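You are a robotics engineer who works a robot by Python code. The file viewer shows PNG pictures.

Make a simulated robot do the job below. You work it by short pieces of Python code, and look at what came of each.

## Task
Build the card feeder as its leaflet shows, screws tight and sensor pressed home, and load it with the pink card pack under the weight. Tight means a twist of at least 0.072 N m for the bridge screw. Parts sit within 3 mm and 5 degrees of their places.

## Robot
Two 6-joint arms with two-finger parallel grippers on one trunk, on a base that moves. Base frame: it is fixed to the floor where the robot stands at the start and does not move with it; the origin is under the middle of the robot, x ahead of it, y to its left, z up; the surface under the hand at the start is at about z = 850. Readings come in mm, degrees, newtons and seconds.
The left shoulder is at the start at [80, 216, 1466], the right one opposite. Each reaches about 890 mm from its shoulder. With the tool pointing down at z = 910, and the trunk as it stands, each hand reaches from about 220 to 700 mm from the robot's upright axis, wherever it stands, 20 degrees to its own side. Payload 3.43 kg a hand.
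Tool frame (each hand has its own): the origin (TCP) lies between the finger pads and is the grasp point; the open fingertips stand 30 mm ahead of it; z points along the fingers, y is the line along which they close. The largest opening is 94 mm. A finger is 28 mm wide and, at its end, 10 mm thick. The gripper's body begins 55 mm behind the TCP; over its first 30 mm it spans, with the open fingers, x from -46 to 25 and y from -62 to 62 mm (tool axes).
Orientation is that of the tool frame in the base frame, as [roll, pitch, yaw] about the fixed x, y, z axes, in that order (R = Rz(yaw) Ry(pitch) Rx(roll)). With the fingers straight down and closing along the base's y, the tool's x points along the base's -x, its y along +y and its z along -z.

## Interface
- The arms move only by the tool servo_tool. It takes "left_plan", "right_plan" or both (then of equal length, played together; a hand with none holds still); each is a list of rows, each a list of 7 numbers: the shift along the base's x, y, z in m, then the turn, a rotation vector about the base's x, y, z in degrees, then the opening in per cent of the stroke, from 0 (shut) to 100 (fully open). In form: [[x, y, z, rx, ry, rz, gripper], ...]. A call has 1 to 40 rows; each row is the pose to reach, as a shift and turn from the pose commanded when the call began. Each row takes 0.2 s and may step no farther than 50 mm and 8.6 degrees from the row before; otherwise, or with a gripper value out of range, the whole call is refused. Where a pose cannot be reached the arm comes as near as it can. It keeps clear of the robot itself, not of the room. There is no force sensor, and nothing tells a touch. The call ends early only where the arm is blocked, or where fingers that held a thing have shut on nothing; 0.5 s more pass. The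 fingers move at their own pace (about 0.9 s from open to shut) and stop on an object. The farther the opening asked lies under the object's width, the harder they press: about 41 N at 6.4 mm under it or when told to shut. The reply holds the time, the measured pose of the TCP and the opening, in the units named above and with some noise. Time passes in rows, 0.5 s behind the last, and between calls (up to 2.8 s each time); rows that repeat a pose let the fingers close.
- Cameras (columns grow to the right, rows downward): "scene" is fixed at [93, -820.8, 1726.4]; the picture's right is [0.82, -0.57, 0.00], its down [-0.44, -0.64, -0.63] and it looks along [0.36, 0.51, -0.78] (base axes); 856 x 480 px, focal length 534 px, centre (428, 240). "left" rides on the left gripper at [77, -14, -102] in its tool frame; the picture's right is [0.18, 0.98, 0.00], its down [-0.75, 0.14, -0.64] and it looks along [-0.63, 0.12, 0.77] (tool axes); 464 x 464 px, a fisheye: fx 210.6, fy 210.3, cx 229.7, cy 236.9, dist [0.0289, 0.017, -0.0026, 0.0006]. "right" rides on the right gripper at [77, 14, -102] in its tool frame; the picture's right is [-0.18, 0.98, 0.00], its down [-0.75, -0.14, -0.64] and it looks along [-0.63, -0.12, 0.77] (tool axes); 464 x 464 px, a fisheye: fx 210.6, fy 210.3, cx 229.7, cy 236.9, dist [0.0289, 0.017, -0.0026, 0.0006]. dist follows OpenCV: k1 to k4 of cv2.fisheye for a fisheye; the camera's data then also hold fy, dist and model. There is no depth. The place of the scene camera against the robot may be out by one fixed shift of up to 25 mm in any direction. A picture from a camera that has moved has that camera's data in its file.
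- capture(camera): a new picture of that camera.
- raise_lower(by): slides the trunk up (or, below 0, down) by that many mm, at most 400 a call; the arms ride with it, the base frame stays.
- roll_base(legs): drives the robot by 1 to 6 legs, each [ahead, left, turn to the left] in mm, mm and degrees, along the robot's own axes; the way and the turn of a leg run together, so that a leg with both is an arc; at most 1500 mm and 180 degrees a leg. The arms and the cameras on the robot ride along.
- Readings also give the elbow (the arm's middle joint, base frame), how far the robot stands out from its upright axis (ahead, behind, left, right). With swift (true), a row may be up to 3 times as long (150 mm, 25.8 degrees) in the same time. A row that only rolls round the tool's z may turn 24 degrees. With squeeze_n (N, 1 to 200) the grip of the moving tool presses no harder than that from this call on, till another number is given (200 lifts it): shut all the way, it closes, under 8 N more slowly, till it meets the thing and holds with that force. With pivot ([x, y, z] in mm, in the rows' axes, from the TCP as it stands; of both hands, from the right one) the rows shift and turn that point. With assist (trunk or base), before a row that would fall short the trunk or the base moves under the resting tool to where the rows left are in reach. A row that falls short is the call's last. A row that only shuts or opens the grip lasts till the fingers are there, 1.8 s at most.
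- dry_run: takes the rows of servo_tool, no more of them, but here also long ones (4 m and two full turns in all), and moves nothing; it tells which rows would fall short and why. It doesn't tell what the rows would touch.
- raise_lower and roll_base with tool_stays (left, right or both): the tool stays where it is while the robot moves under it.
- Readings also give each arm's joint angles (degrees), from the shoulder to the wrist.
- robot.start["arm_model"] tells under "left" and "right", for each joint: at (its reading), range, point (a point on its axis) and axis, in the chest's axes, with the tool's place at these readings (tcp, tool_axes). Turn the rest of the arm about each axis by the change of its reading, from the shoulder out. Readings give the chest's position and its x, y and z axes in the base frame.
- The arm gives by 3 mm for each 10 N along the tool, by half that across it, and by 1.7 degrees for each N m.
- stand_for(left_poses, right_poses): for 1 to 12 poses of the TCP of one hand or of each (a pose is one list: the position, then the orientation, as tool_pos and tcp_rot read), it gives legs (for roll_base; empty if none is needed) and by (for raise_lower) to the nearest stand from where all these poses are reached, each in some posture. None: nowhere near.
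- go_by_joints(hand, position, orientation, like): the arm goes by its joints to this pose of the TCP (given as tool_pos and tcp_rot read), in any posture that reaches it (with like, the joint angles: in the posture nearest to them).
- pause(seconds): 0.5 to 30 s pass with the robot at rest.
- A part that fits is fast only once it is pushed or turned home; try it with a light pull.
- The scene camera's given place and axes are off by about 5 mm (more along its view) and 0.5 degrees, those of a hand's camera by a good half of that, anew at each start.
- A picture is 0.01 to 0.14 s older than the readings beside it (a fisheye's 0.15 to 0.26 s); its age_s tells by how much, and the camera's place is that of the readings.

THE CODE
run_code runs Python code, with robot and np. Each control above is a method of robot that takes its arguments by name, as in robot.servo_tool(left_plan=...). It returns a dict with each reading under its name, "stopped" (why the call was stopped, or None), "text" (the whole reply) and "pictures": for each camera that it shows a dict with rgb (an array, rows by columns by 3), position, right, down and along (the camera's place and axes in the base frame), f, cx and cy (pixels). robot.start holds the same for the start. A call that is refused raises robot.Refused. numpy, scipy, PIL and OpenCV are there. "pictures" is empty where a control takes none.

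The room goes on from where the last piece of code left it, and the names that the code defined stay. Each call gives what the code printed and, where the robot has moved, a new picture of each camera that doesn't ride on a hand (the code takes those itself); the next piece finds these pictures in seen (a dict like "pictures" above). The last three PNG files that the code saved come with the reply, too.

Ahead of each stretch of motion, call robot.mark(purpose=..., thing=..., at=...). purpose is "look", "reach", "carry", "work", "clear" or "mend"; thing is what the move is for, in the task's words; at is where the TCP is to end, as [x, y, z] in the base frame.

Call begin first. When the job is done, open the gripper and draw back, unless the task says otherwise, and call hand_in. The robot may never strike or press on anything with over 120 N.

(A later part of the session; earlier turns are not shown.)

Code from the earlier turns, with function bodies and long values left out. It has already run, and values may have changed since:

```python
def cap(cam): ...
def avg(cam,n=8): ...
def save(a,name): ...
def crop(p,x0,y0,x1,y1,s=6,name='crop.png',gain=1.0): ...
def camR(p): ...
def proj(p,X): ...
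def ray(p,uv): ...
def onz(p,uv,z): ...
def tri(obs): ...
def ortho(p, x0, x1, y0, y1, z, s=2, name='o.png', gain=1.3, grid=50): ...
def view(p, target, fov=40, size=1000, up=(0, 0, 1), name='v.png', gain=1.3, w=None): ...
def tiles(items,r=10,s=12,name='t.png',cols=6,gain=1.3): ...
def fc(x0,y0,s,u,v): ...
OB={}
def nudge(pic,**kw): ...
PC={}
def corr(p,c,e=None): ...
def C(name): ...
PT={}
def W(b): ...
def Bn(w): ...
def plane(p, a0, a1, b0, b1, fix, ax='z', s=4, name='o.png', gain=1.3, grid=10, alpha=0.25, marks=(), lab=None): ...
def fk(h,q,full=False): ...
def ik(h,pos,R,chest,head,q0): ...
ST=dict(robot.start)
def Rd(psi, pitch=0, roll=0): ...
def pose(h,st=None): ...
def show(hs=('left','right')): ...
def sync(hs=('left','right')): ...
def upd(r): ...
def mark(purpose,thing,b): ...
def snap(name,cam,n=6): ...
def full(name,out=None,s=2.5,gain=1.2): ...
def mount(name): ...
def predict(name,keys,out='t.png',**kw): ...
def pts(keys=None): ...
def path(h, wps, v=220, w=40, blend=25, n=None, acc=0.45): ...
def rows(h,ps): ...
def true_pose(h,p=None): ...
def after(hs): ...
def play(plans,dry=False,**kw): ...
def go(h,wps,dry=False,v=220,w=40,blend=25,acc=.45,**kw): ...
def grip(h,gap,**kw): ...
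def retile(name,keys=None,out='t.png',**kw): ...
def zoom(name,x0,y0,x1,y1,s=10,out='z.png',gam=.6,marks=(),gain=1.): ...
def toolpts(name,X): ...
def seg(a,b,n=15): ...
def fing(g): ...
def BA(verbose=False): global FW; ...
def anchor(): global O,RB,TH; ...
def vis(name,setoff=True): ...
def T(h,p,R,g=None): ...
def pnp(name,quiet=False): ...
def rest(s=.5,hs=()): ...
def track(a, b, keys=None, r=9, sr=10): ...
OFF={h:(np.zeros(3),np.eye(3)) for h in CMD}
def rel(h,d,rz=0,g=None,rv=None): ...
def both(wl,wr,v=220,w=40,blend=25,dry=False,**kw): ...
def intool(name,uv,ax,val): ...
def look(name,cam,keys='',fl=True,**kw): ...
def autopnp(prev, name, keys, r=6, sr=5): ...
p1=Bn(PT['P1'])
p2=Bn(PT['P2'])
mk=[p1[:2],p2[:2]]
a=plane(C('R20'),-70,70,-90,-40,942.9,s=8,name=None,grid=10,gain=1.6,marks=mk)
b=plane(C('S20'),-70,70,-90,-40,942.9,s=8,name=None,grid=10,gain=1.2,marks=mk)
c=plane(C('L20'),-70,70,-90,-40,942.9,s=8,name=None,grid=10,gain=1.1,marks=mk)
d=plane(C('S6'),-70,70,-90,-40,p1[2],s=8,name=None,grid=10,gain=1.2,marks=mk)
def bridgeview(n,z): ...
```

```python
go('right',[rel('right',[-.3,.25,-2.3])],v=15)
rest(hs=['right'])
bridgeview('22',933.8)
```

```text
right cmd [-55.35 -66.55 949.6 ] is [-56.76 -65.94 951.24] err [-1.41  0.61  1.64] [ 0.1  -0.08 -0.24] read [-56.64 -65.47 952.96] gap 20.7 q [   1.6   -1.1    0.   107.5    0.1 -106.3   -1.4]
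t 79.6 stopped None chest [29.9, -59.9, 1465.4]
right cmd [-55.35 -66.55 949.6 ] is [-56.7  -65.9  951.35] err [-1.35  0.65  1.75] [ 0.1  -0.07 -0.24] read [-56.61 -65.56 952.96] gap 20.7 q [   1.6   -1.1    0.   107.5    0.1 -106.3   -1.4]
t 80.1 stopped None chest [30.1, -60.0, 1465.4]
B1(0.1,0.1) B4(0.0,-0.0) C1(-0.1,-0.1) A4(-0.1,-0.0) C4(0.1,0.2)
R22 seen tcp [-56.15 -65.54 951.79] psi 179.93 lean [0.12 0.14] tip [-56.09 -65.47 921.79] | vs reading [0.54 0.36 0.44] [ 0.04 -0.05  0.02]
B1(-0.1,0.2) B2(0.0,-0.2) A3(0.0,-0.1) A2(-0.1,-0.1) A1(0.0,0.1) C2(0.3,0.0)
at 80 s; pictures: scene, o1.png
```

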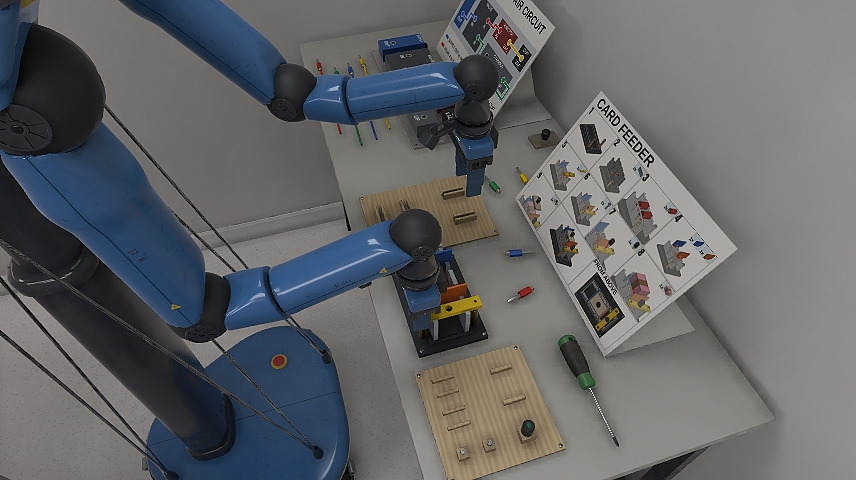

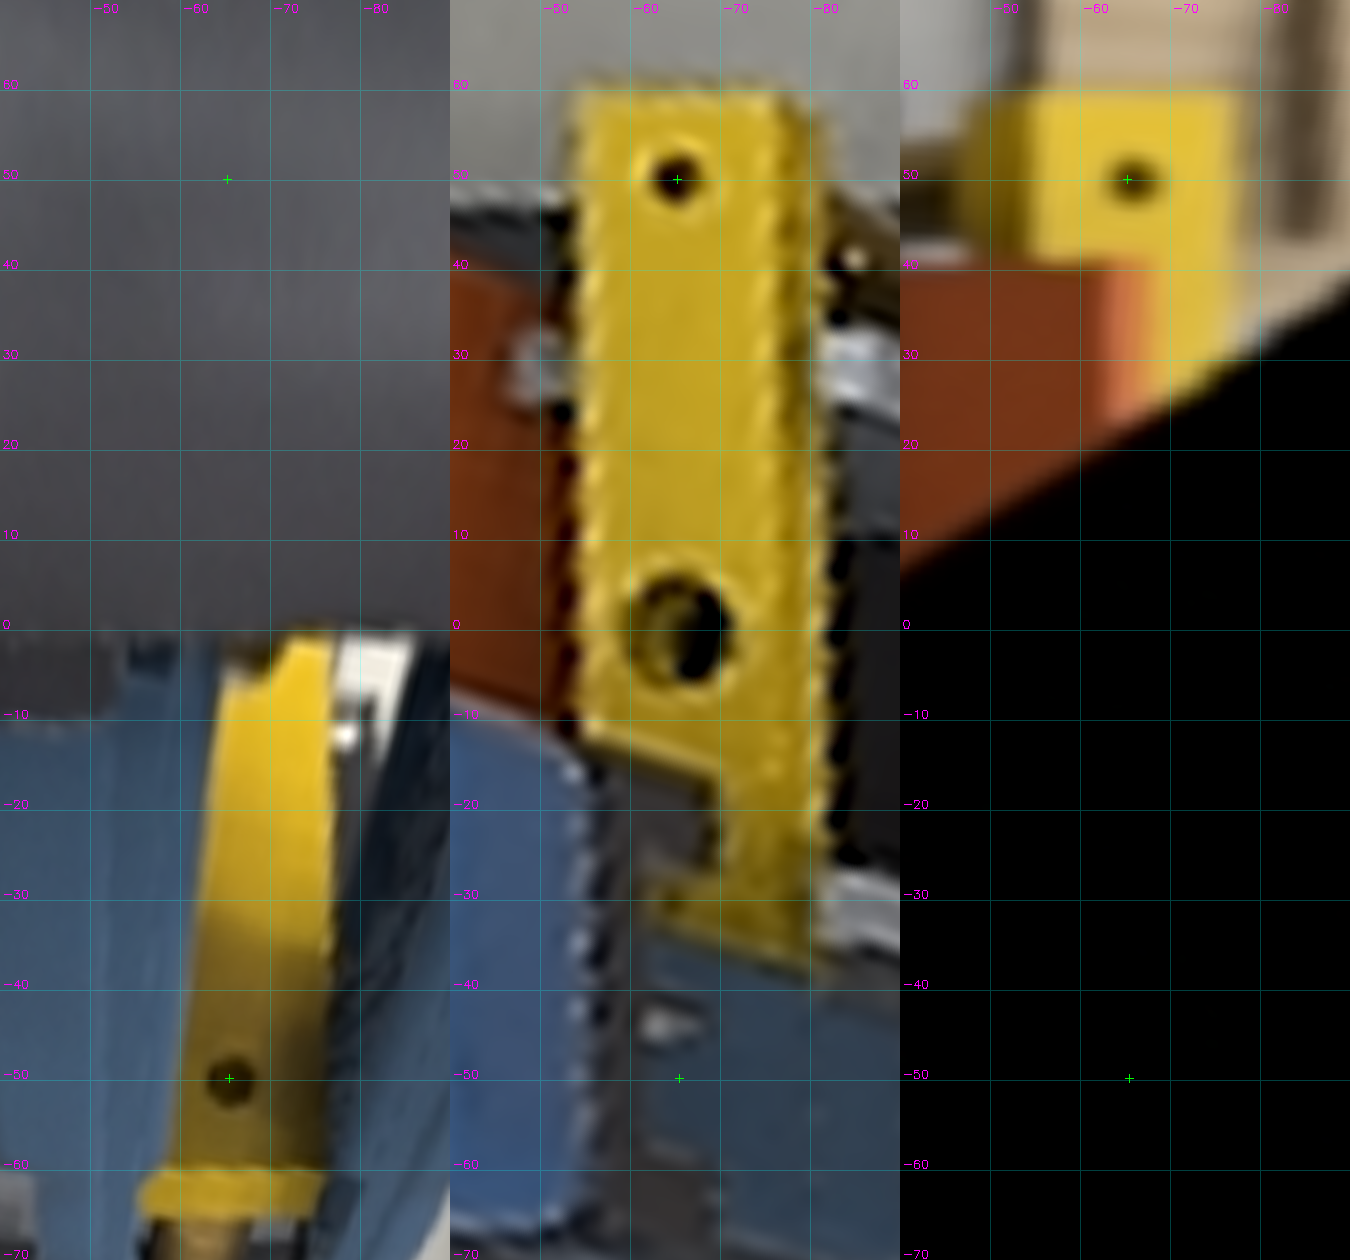

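```python
mark('clear','bridge',[-56,-65.5,985])
grip('right',33)
OFF['right']=(np.array([-.5,.3,1.4]),np.eye(3))
mark('reach','screw',[-5,-290,899])
go('right',[rel('right',[0,0,30]),T('right',[-55,-125,980],Rd(185)),T('right',[-5,-289.8,950],Rd(270),22),T('right',[-5,-289.8,920],Rd(270))],v=170,blend=12)
rest(hs=['right'])
look('R23','right'); autopnp('R14','R23','C3 C4 C1'); _=vis('R23',False)
for k in ['S1','S2']: OB['R23'][k]=tuple(proj(C('R23'),PT[k]))
retile('R23',r=14,s=12,cols=5)
look('L23','left',fl=False); autopnp('L20','L23','B1 B2 A3 A2 A1 C2')
a=plane(C('L23'),30,70,-90,-40,933.8,s=10,name=None,grid=10,gain=1.1,marks=mk)
ims=[plane(C(n),845,885,-315,-265,u,ax='u',s=10,name=None,grid=5) for n,u in [('R12',-50),('R9',-5)]]
ims2=[plane(C(n),845,885,u-25,u+25,-289.8,ax='v',s=10,name=None,grid=5) for n,u in [('R23',-5),('R23',-50),('R20',-50)]]
save(np.vstack([np.hstack([a]+ims),np.hstack(ims2)]),'o1.png')
```

```text
right cmd [-55.35 -66.55 949.6 ] is [-55.73 -65.72 950.75] err [-0.38  0.83  1.15] [ 0.09 -0.06 -0.24] read [-56.63 -64.84 950.96] gap 32.6 q [   1.5   -1.1    0.   107.4    0.1 -106.1   -1.4]
t 80.9 stopped None chest [30.6, -60.4, 1465.3]
right cmd [  -4.5 -290.1  918.6] is [  -4.64 -289.92  919.68] err [-0.14  0.18  1.08] [-0.22  0.1  -0.28] read [  -5.   -290.24  920.56] gap 21.7 q [  30.4   16.7    0.    79.3   -0.2  -96.  -120.1]
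t 85.5 stopped None chest [30.4, -60.3, 1465.4]
right cmd [  -4.5 -290.1  918.6] is [  -4.46 -290.25  919.81] err [ 0.04 -0.15  1.21] [-0.21  0.12 -0.28] read [  -4.79 -290.59  920.66] gap 21.7 q [  30.4   16.8    0.    79.2   -0.2  -96.1 -120.1]
t 86.0 stopped None chest [30.5, -60.3, 1465.4]
C3(-0.2,-0.3) C4(0.3,0.1)
R23 seen tcp [  -5.18 -290.88  920.22] psi 269.65 lean [-0.19 -0.24] tip [  -5.27 -291.01  890.22] | vs reading [-0.72 -0.63  0.42] [-0.03  0.07 -0.07]
B1(-0.1,0.1) B2(0.1,-0.2) A3(0.2,0.0) A2(-0.1,-0.1) A1(-0.1,0.0) C2(0.2,0.3)
at 86 s; pictures: scene, R23.png, t.png, o1.png
```

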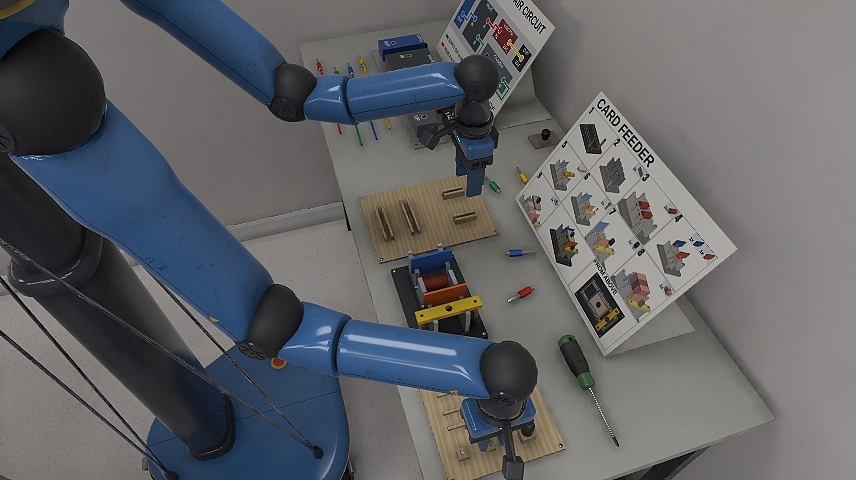

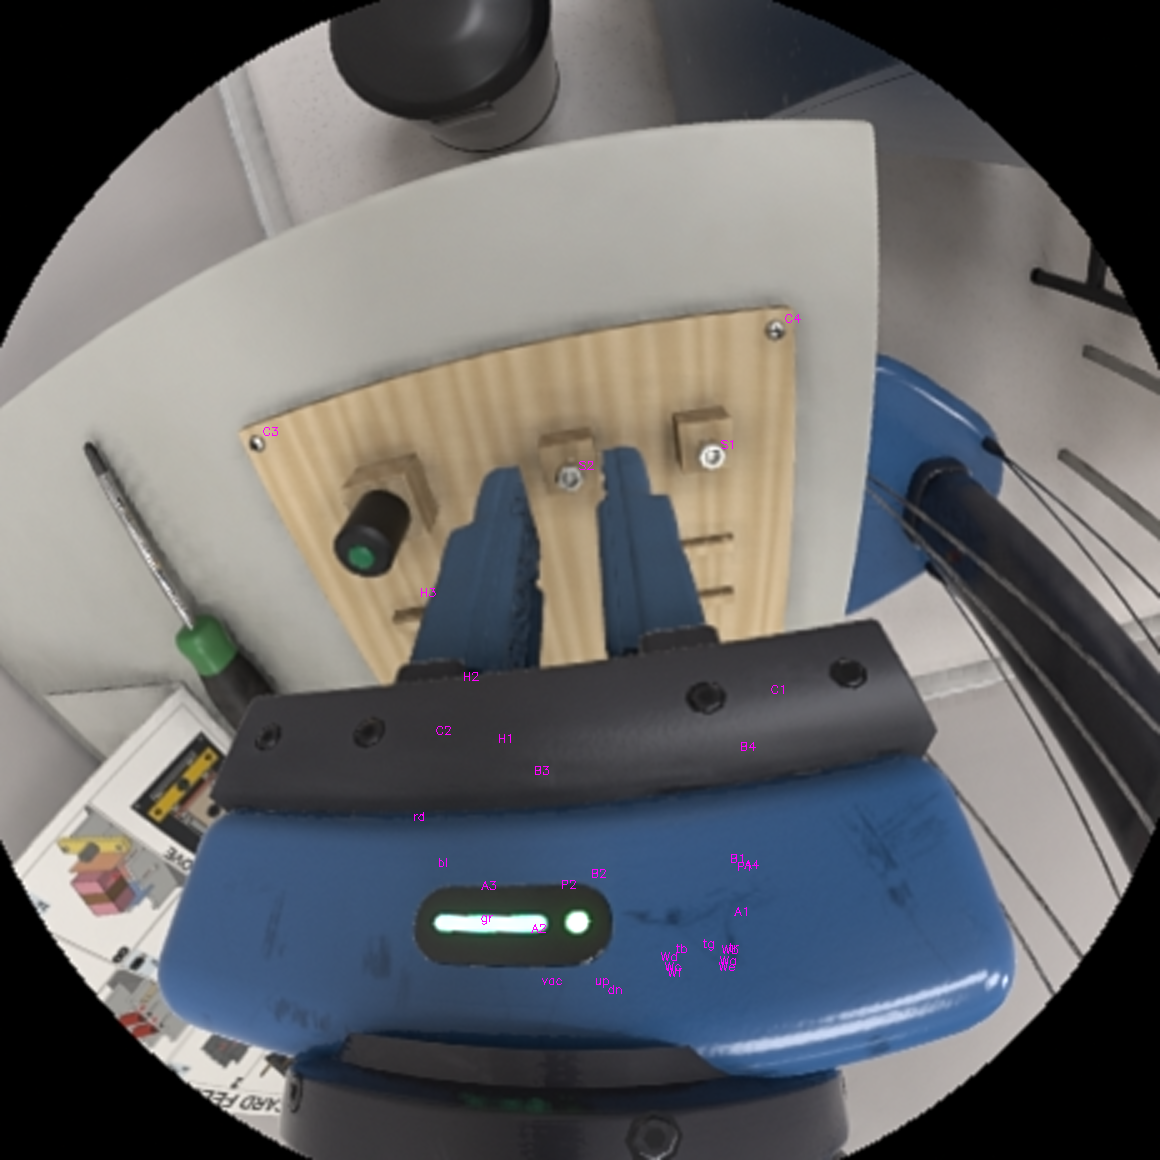

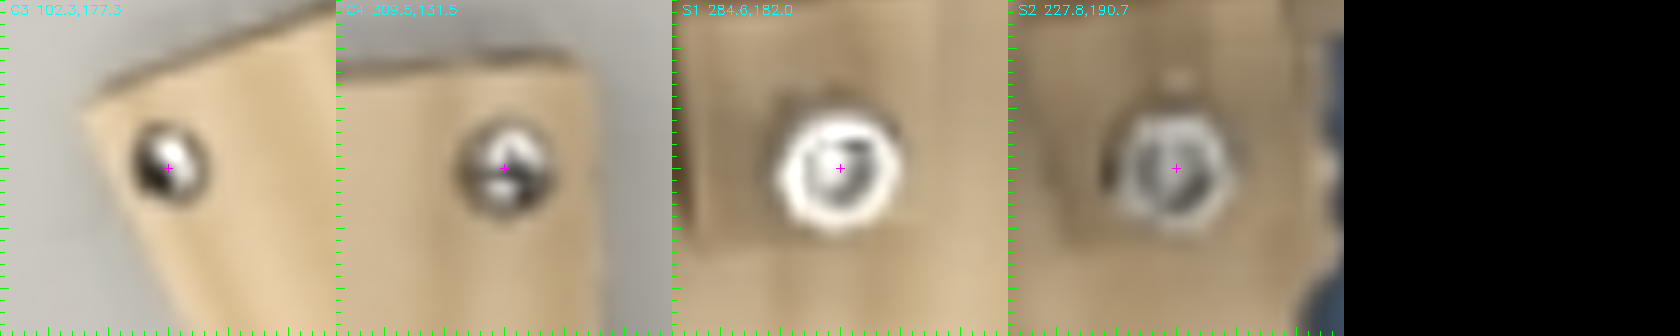

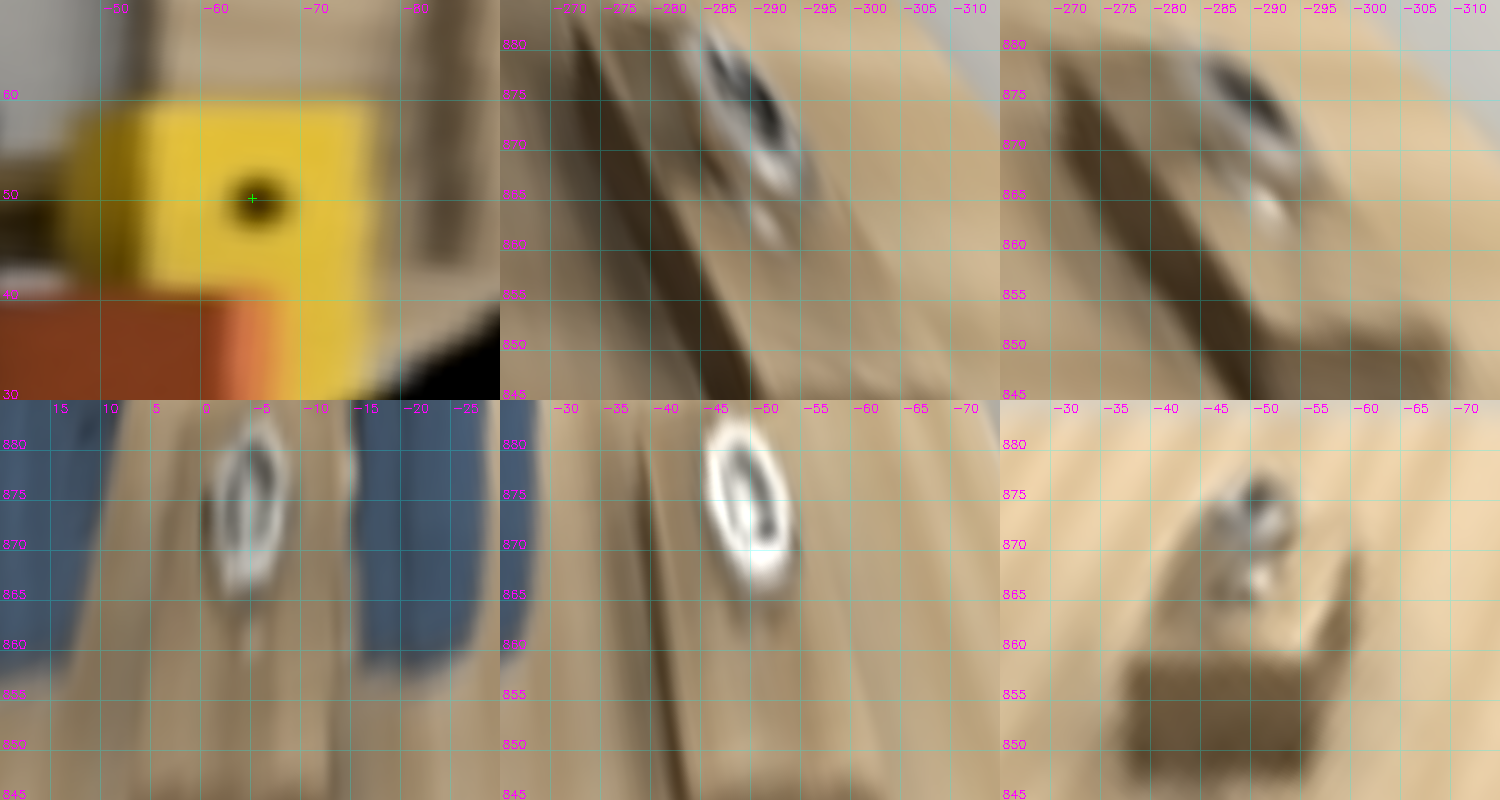

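```python
snap('R23b','right',24); PC['R23b']=PC['R23']
nudge('R23',S1=(-.1,.2),S2=(-.1,.4))
a=[plane(C('R23b'),u-12,u+12,-302,-278,874.5,s=20,name=None,grid=5,gain=1.) for u in (-5,-50)]+[plane(C('R14'),u-12,u+12,-302,-278,874.5,s=20,name=None,grid=5,gain=1.3) for u in (-5,-50)]
save(np.hstack(a),'o1.png')
a=plane(C('R23b'),175,225,-375,-135,860,s=7,name=None,grid=10,gain=1.1)
b=plane(C('R14'),175,225,-375,-135,860,s=7,name=None,grid=10,gain=1.1)
c=plane(C('S1'),175,225,-375,-135,860,s=7,name=None,grid=10,gain=1.2)
d=plane(C('L1'),175,225,-375,-135,860,s=7,name=None,grid=10,gain=1.1)
save(np.vstack([a,b,c,d]),'o2.png')
_=zoom('R23b',20,165,70,215,16,'z2.png',gam=.6)
```

```text
at 86 s; pictures: o1.png, o2.png, z2.png
```

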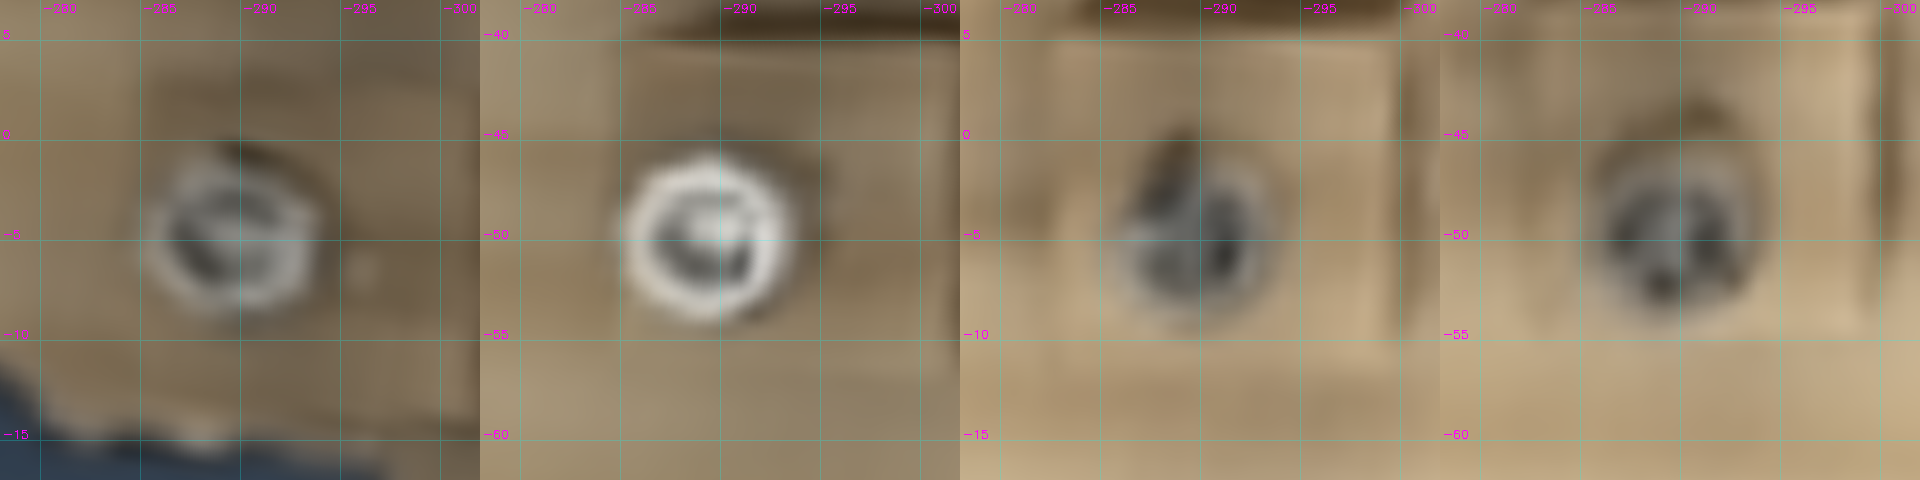

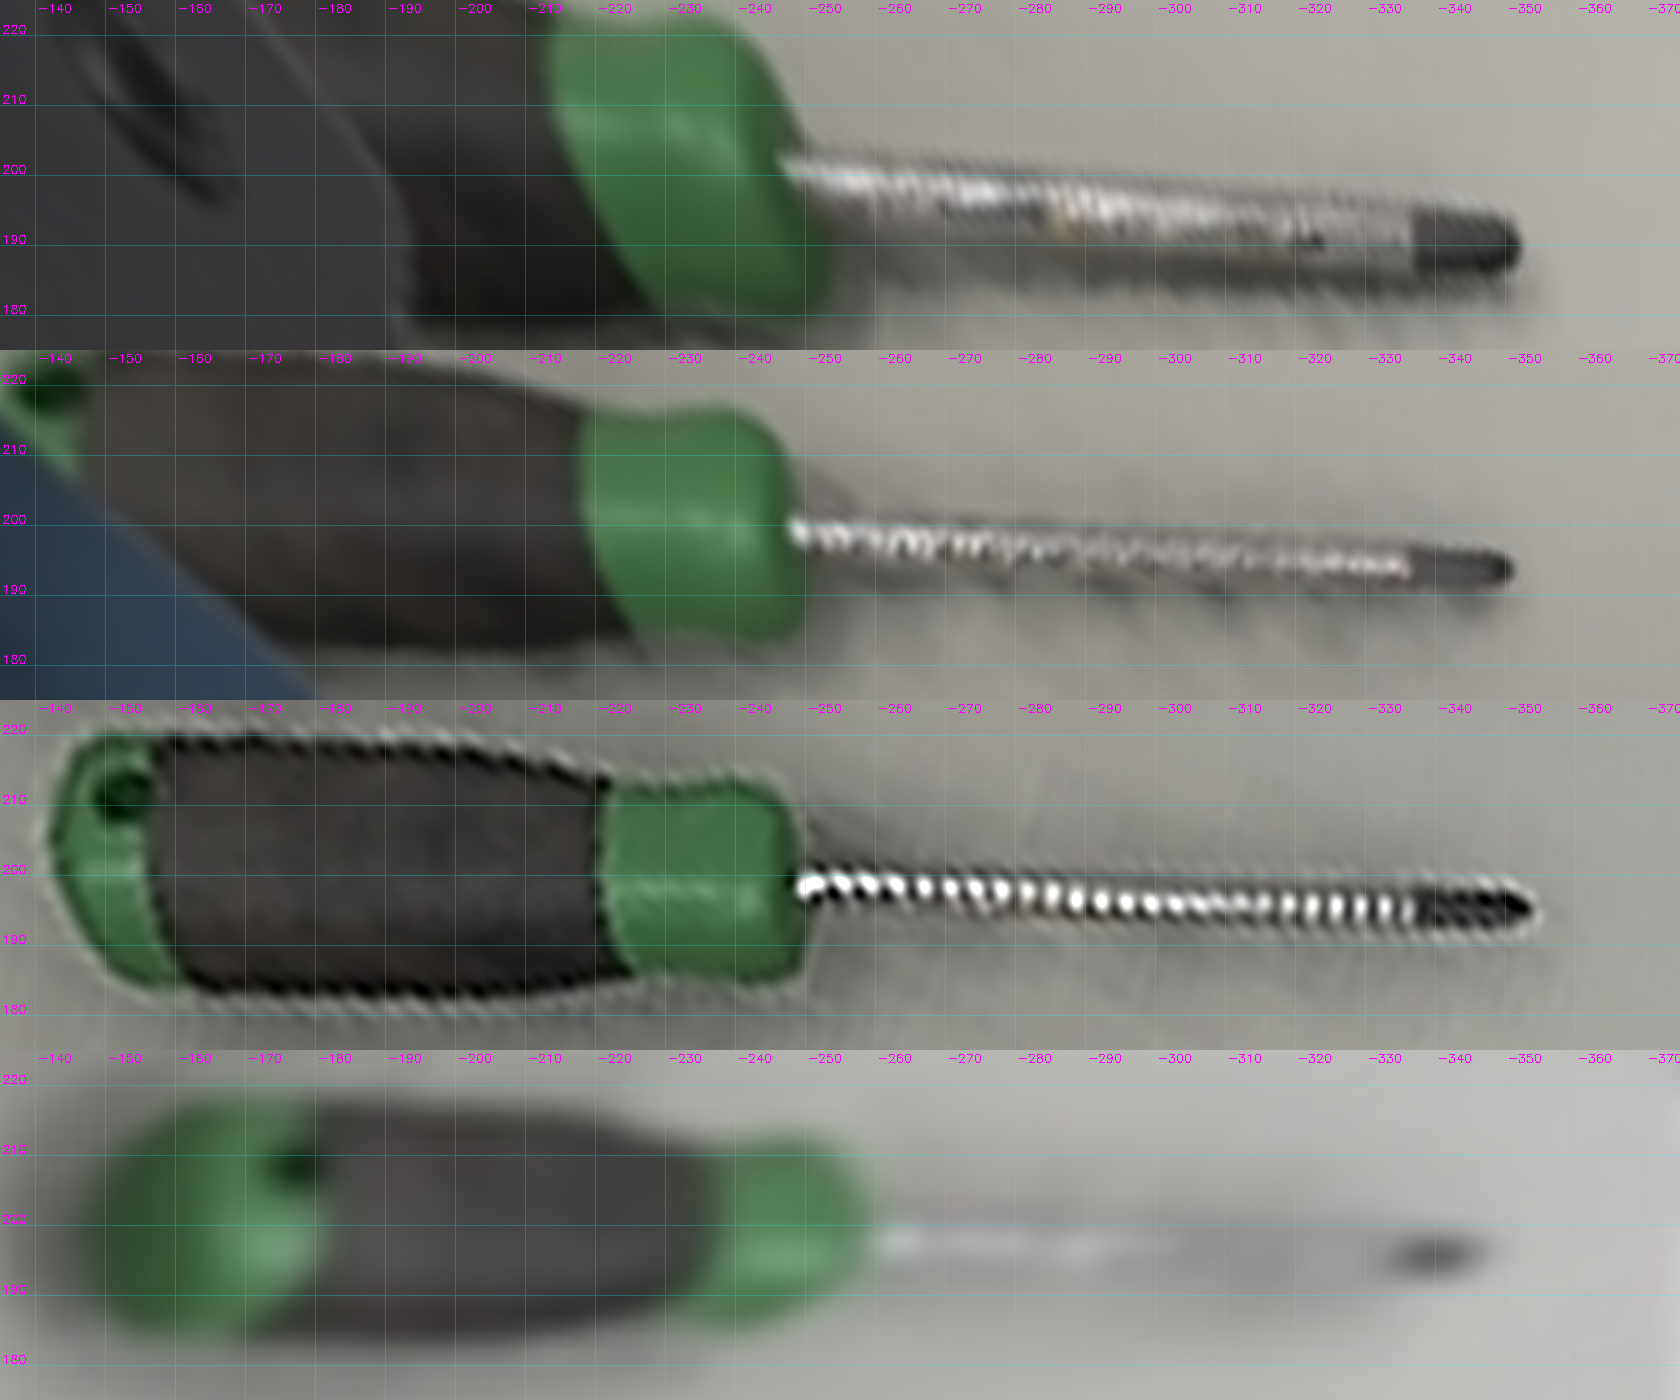

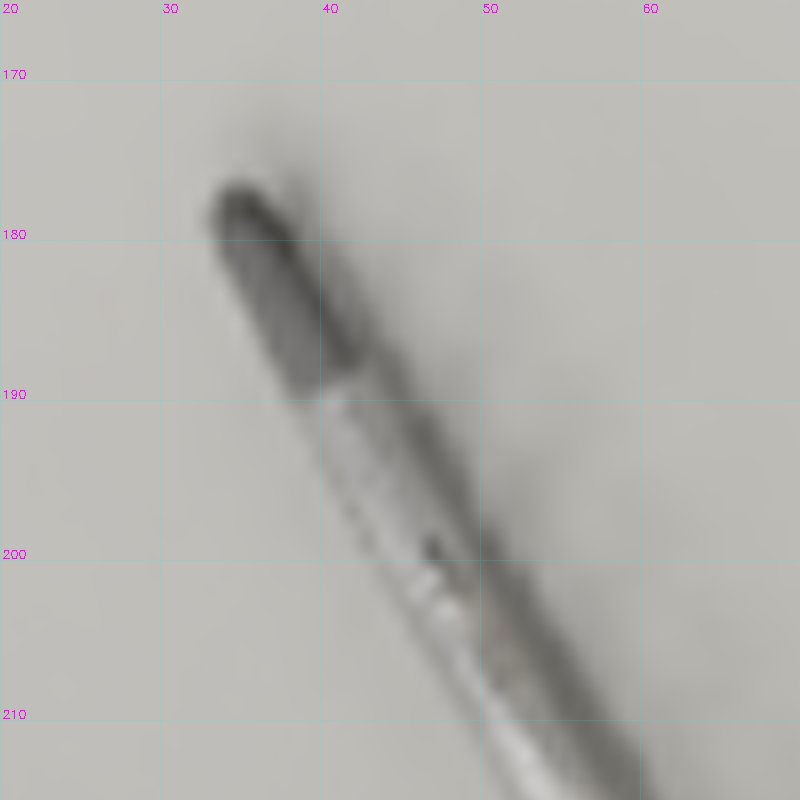

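```python
pnp('R23'); _=vis('R23'); OFF['right']=(OFF['right'][0],np.eye(3))
go('right',[T('right',[-4.9,-289.4,899],Rd(270))],v=50)
grip('right',0); print(ST['right_finger_gap']); assert 4<ST['right_finger_gap']<11
look('R24','right',fl=False)
OFF['right']=(np.array([-.5,.6,1.3]),np.eye(3))
mark('carry','screw',[50.1,-65.3,968])
go('right',[rel('right',[0,0,45]),T('right',[40,-130,992],Rd(270)),T('right',[50.1,-65.3,992],Rd(270)),T('right',[50.1,-65.3,984],Rd(270))],v=150,blend=15)
rest(hs=['right'])
look('R25','right'); autopnp('R14','R25','C1 C2'); predict('R25','C1 C2 B3 B4 C3 C4'.split()); 
save(np.hstack([zoom(n,195,160,265,240,10,None,gam=.7) for n in ['R24','R25']]),'z2.png')
```

```text
C3(-0.3,-0.2) C4(0.3,0.2) S1(0.1,-0.1) S2(0.0,-0.3)
R23 seen tcp [  -5.24 -290.94  920.15] psi 269.66 lean [-0.18 -0.25] tip [  -5.33 -291.07  890.15] | vs reading [-0.78 -0.69  0.34] [-0.04  0.06 -0.06]
right cmd [  -4.16 -288.56  897.45] is [  -5.74 -289.19  899.69] err [-1.57 -0.63  2.24] [-0.28  0.18 -0.31] read [  -5.23 -288.84  899.66] gap 21.7 q [  30.2   16.7    0.    75.5   -0.2  -92.3 -119.9]
t 87.5 stopped None chest [30.5, -60.4, 1465.4]
right cmd [  -4.16 -288.56  897.45] is [  -3.35 -288.45  900.4 ] err [0.81 0.11 2.95] [-0.21  0.14  0.26] read [  -5.71 -287.    900.56] gap 8.0 q [  30.2   16.8    0.    75.6   -0.2  -92.4 -120.4]
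t 88.2 stopped None chest [30.5, -60.4, 1465.4]
8.0
right cmd [ 50.6 -65.9 982.7] is [ 50.63 -66.39 984.95] err [ 0.03 -0.49  2.25] [0.1  0.01 0.11] read [ 48.45 -67.58 984.36] gap 7.8 q [   1.2   16.4    0.    91.4    0.1 -107.7  -91.3]
t 91.1 stopped None chest [30.3, -60.6, 1465.4]
right cmd [ 50.6 -65.9 982.7] is [ 50.87 -65.85 984.44] err [0.27 0.05 1.74] [0.04 0.03 0.22] read [ 50.58 -67.02 984.36] gap 7.8 q [   1.2   16.4    0.    91.2    0.1 -107.7  -91.3]
t 91.6 stopped None chest [30.5, -60.3, 1465.4]
C2(0.0,0.2)
at 92 s; pictures: scene, R25.png, t.png, z2.png
```

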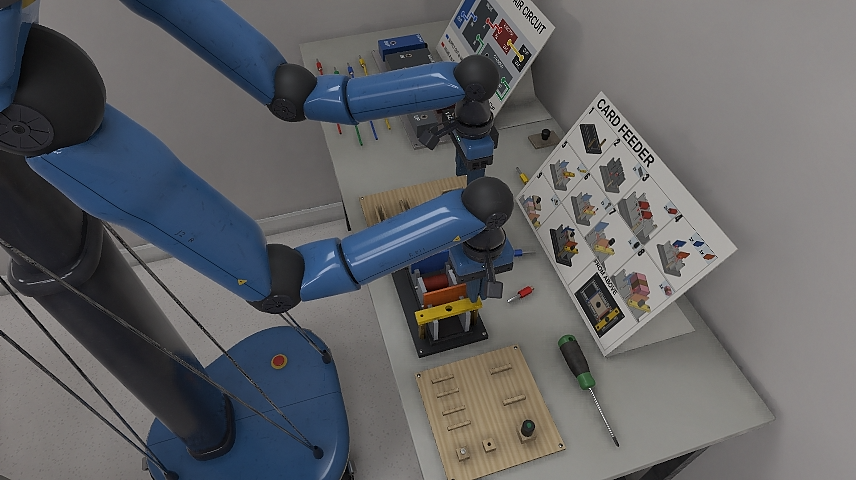

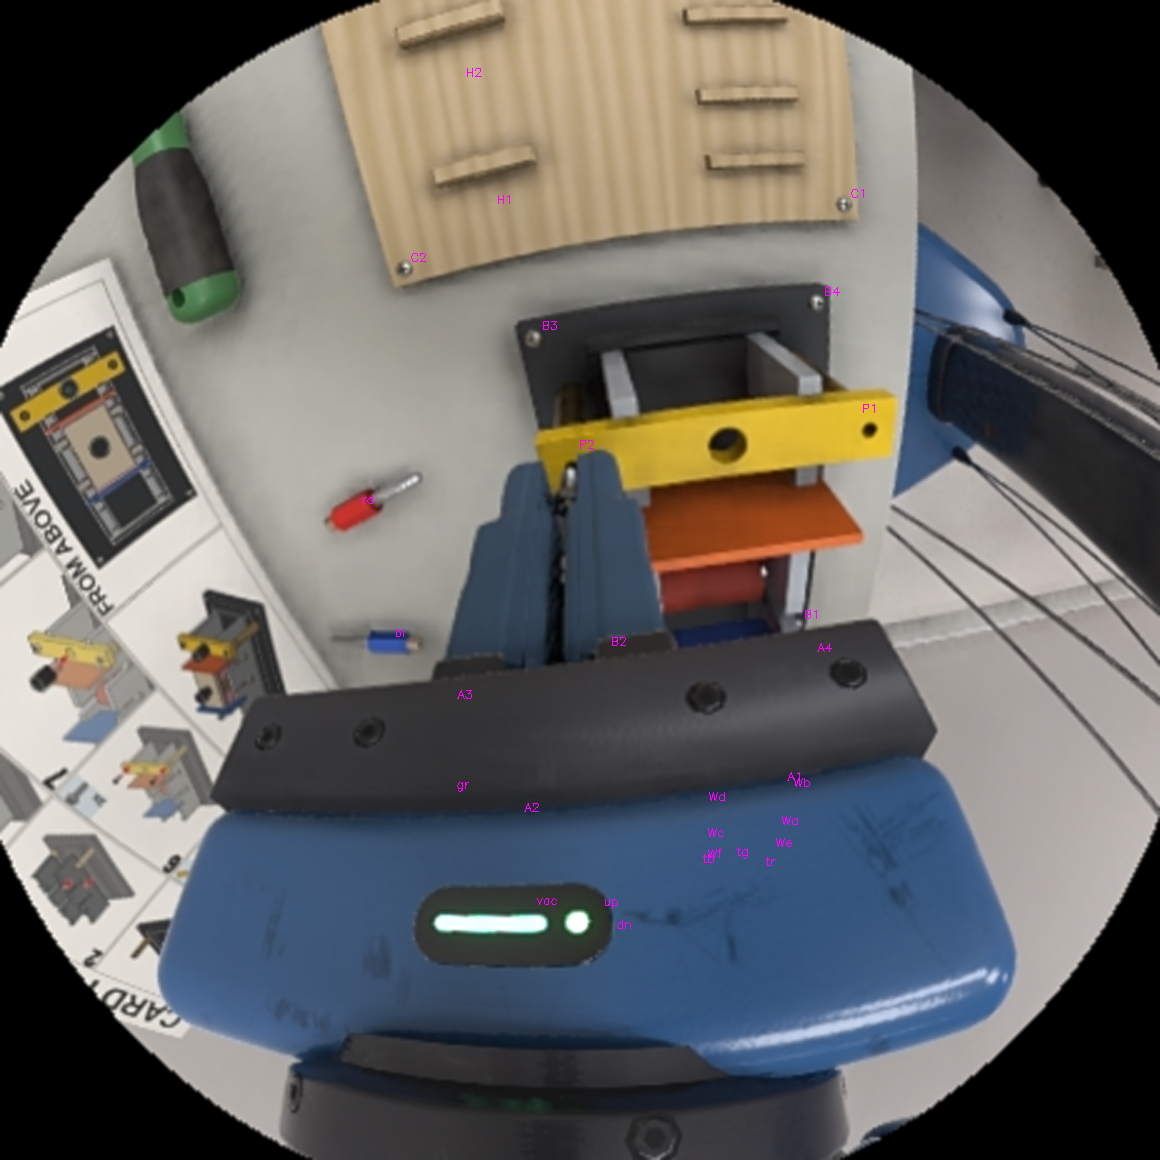

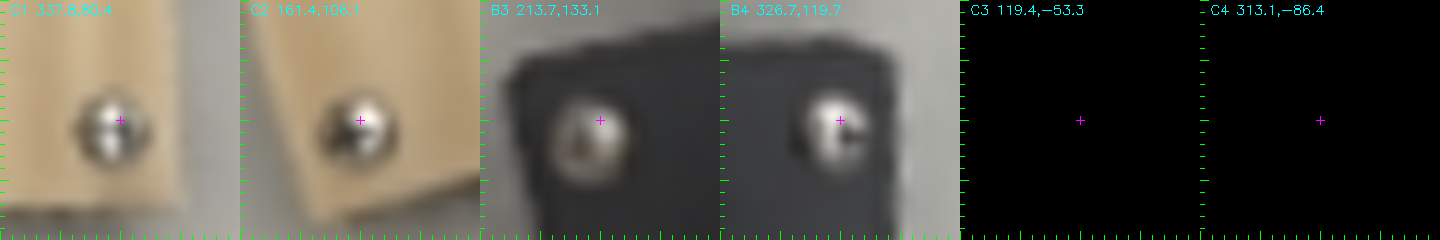

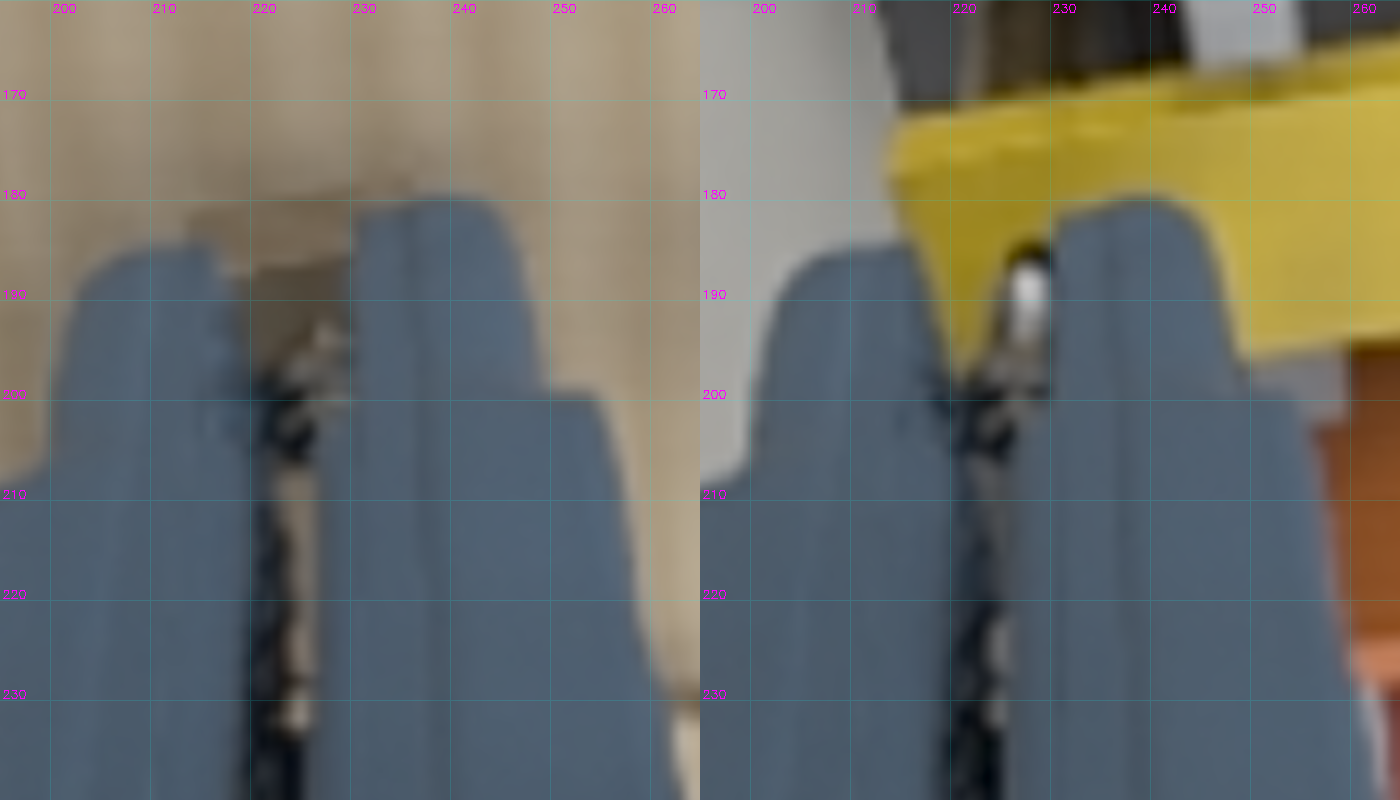

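```python
nudge('R25',C1=(-.7,1),C2=(-.1,1),B3=(-.9,1.7),B4=(-.4,.9),C3=None,C4=None)
pnp('R25'); tp,tR=vis('R25',False)
snap('S25','scene',16); look('L25','left',fl=False); autopnp('L20','L25','B1 B2 A3 A2 A1')
def circ(c,r,n=24): return [np.array(c)+r*np.array([np.cos(a),np.sin(a),0]) for a in np.linspace(0,2*np.pi,n,endpoint=False)]
def near(name,X,r=18,s=16,marks=(),gam=.8):
    c=proj(C(name),W(X)); return zoom(name,c[0]-r,c[1]-r,c[0]+r-1e-6,c[1]+r-1e-6,s,None,gam=gam,marks=proj(C(name),W(marks)) if len(marks) else ())
tip=tp+tR@[0,0,45.3]; head=tp+tR@[0,0,25.3]; print(tip)
m=circ(tip,2.)+circ(head,4.25)
save(np.vstack([np.hstack([near(n,tip) for n in ['R25','S25','L25']]),np.hstack([near(n,tip,marks=m) for n in ['R25','S25','L25']])]),'z2.png')
a=plane(C('R25'),-70,70,-90,-30,933.8,s=8,name='o1.png',grid=10,gain=1.1,marks=mk)
```

```text
C2(-0.3,0.2) C1(0.1,0.0) B3(0.5,-0.5) B4(-0.2,0.1)
R25 seen tcp [ 50.35 -66.19 984.35] psi 270.22 lean [-0.08 -0.  ] tip [ 50.31 -66.19 954.35] | vs reading [-0.52 -0.34 -0.1 ] [-0.04  0.04  0.  ]
B1(-0.2,0.2) B2(0.1,-0.2) A3(0.1,0.3) A2(0.1,-0.3) A1(-0.1,0.2)
[ 50.29 -66.19 939.05]
at 92 s; pictures: z2.png, o1.png
```

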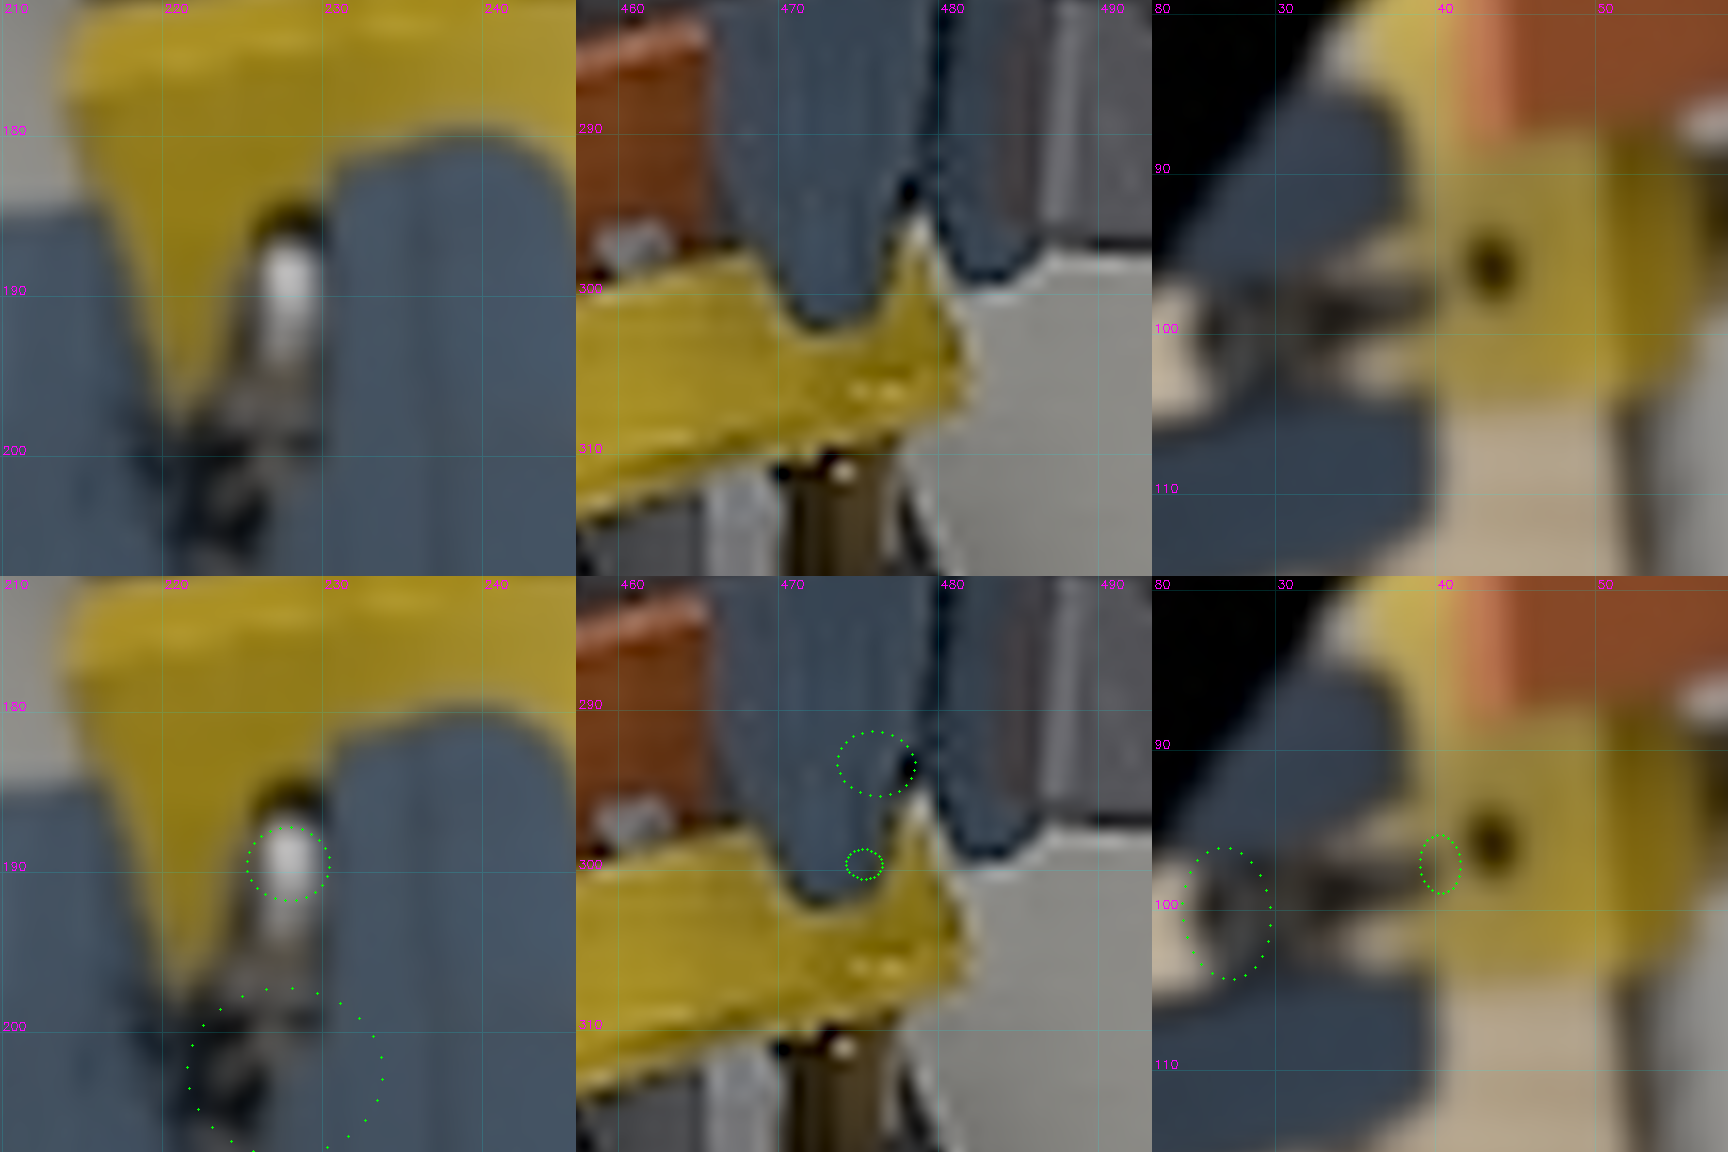

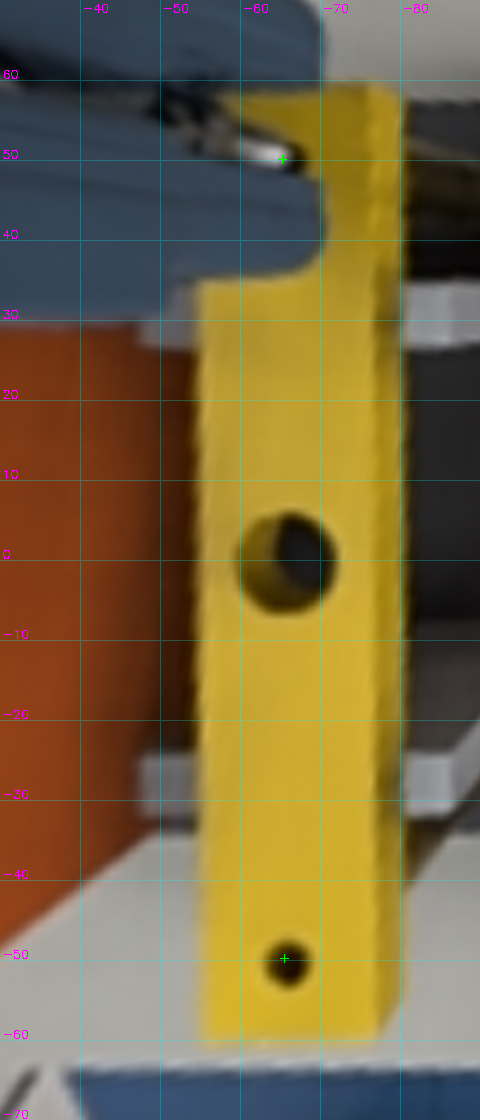

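```python
go('right',[rel('right',[-.3,2.2,-5])],v=20)
rest(hs=['right'])
def screwview(n,X,prev='R25',keys='C1 C2 B3 B4'):
    look('R'+n,'right',fl=False); autopnp(prev,'R'+n,keys); tp,tR=vis('R'+n,False)
    look('L'+n,'left',fl=False); autopnp('L20','L'+n,'B1 B2 A3 A2 A1'); snap('S'+n,'scene',12)
    m=circ(X,2.75)
    save(np.vstack([np.hstack([near(c+n,X) for c in 'RSL']),np.hstack([near(c+n,X,marks=m) for c in 'RSL'])]),'z2.png'); return tp,tR
tp,tR=screwview('26',[49.9,-65.5,933.8])
```

```text
right cmd [ 50.3 -63.7 977.7] is [ 49.5  -64.33 979.12] err [-0.8  -0.63  1.42] [0.01 0.   0.22] read [ 50.32 -63.22 979.16] gap 7.8 q [   0.9   16.2    0.    90.8    0.1 -107.   -91. ]
t 92.3 stopped None chest [30.5, -60.3, 1465.4]
right cmd [ 50.3 -63.7 977.7] is [ 49.47 -64.33 979.34] err [-0.83 -0.63  1.64] [ 0.02 -0.03  0.22] read [ 50.32 -63.22 979.36] gap 7.8 q [   0.9   16.2    0.    90.8    0.1 -107.   -91. ]
t 92.8 stopped None chest [30.5, -60.3, 1465.4]
C1(0.2,-0.0) C2(-0.3,0.3) B3(0.3,-0.3) B4(-0.1,0.0)
R26 seen tcp [ 49.13 -64.43 979.66] psi 270.24 lean [-0.    0.01] tip [ 49.13 -64.43 949.66] | vs reading [-0.34 -0.11  0.31] [-0.01  0.03  0.02]
B1(-0.2,0.2) B2(0.1,-0.1) A3(0.2,-0.0) A2(0.1,-0.2) A1(-0.0,0.2)
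at 93 s; pictures: scene, z2.png
```

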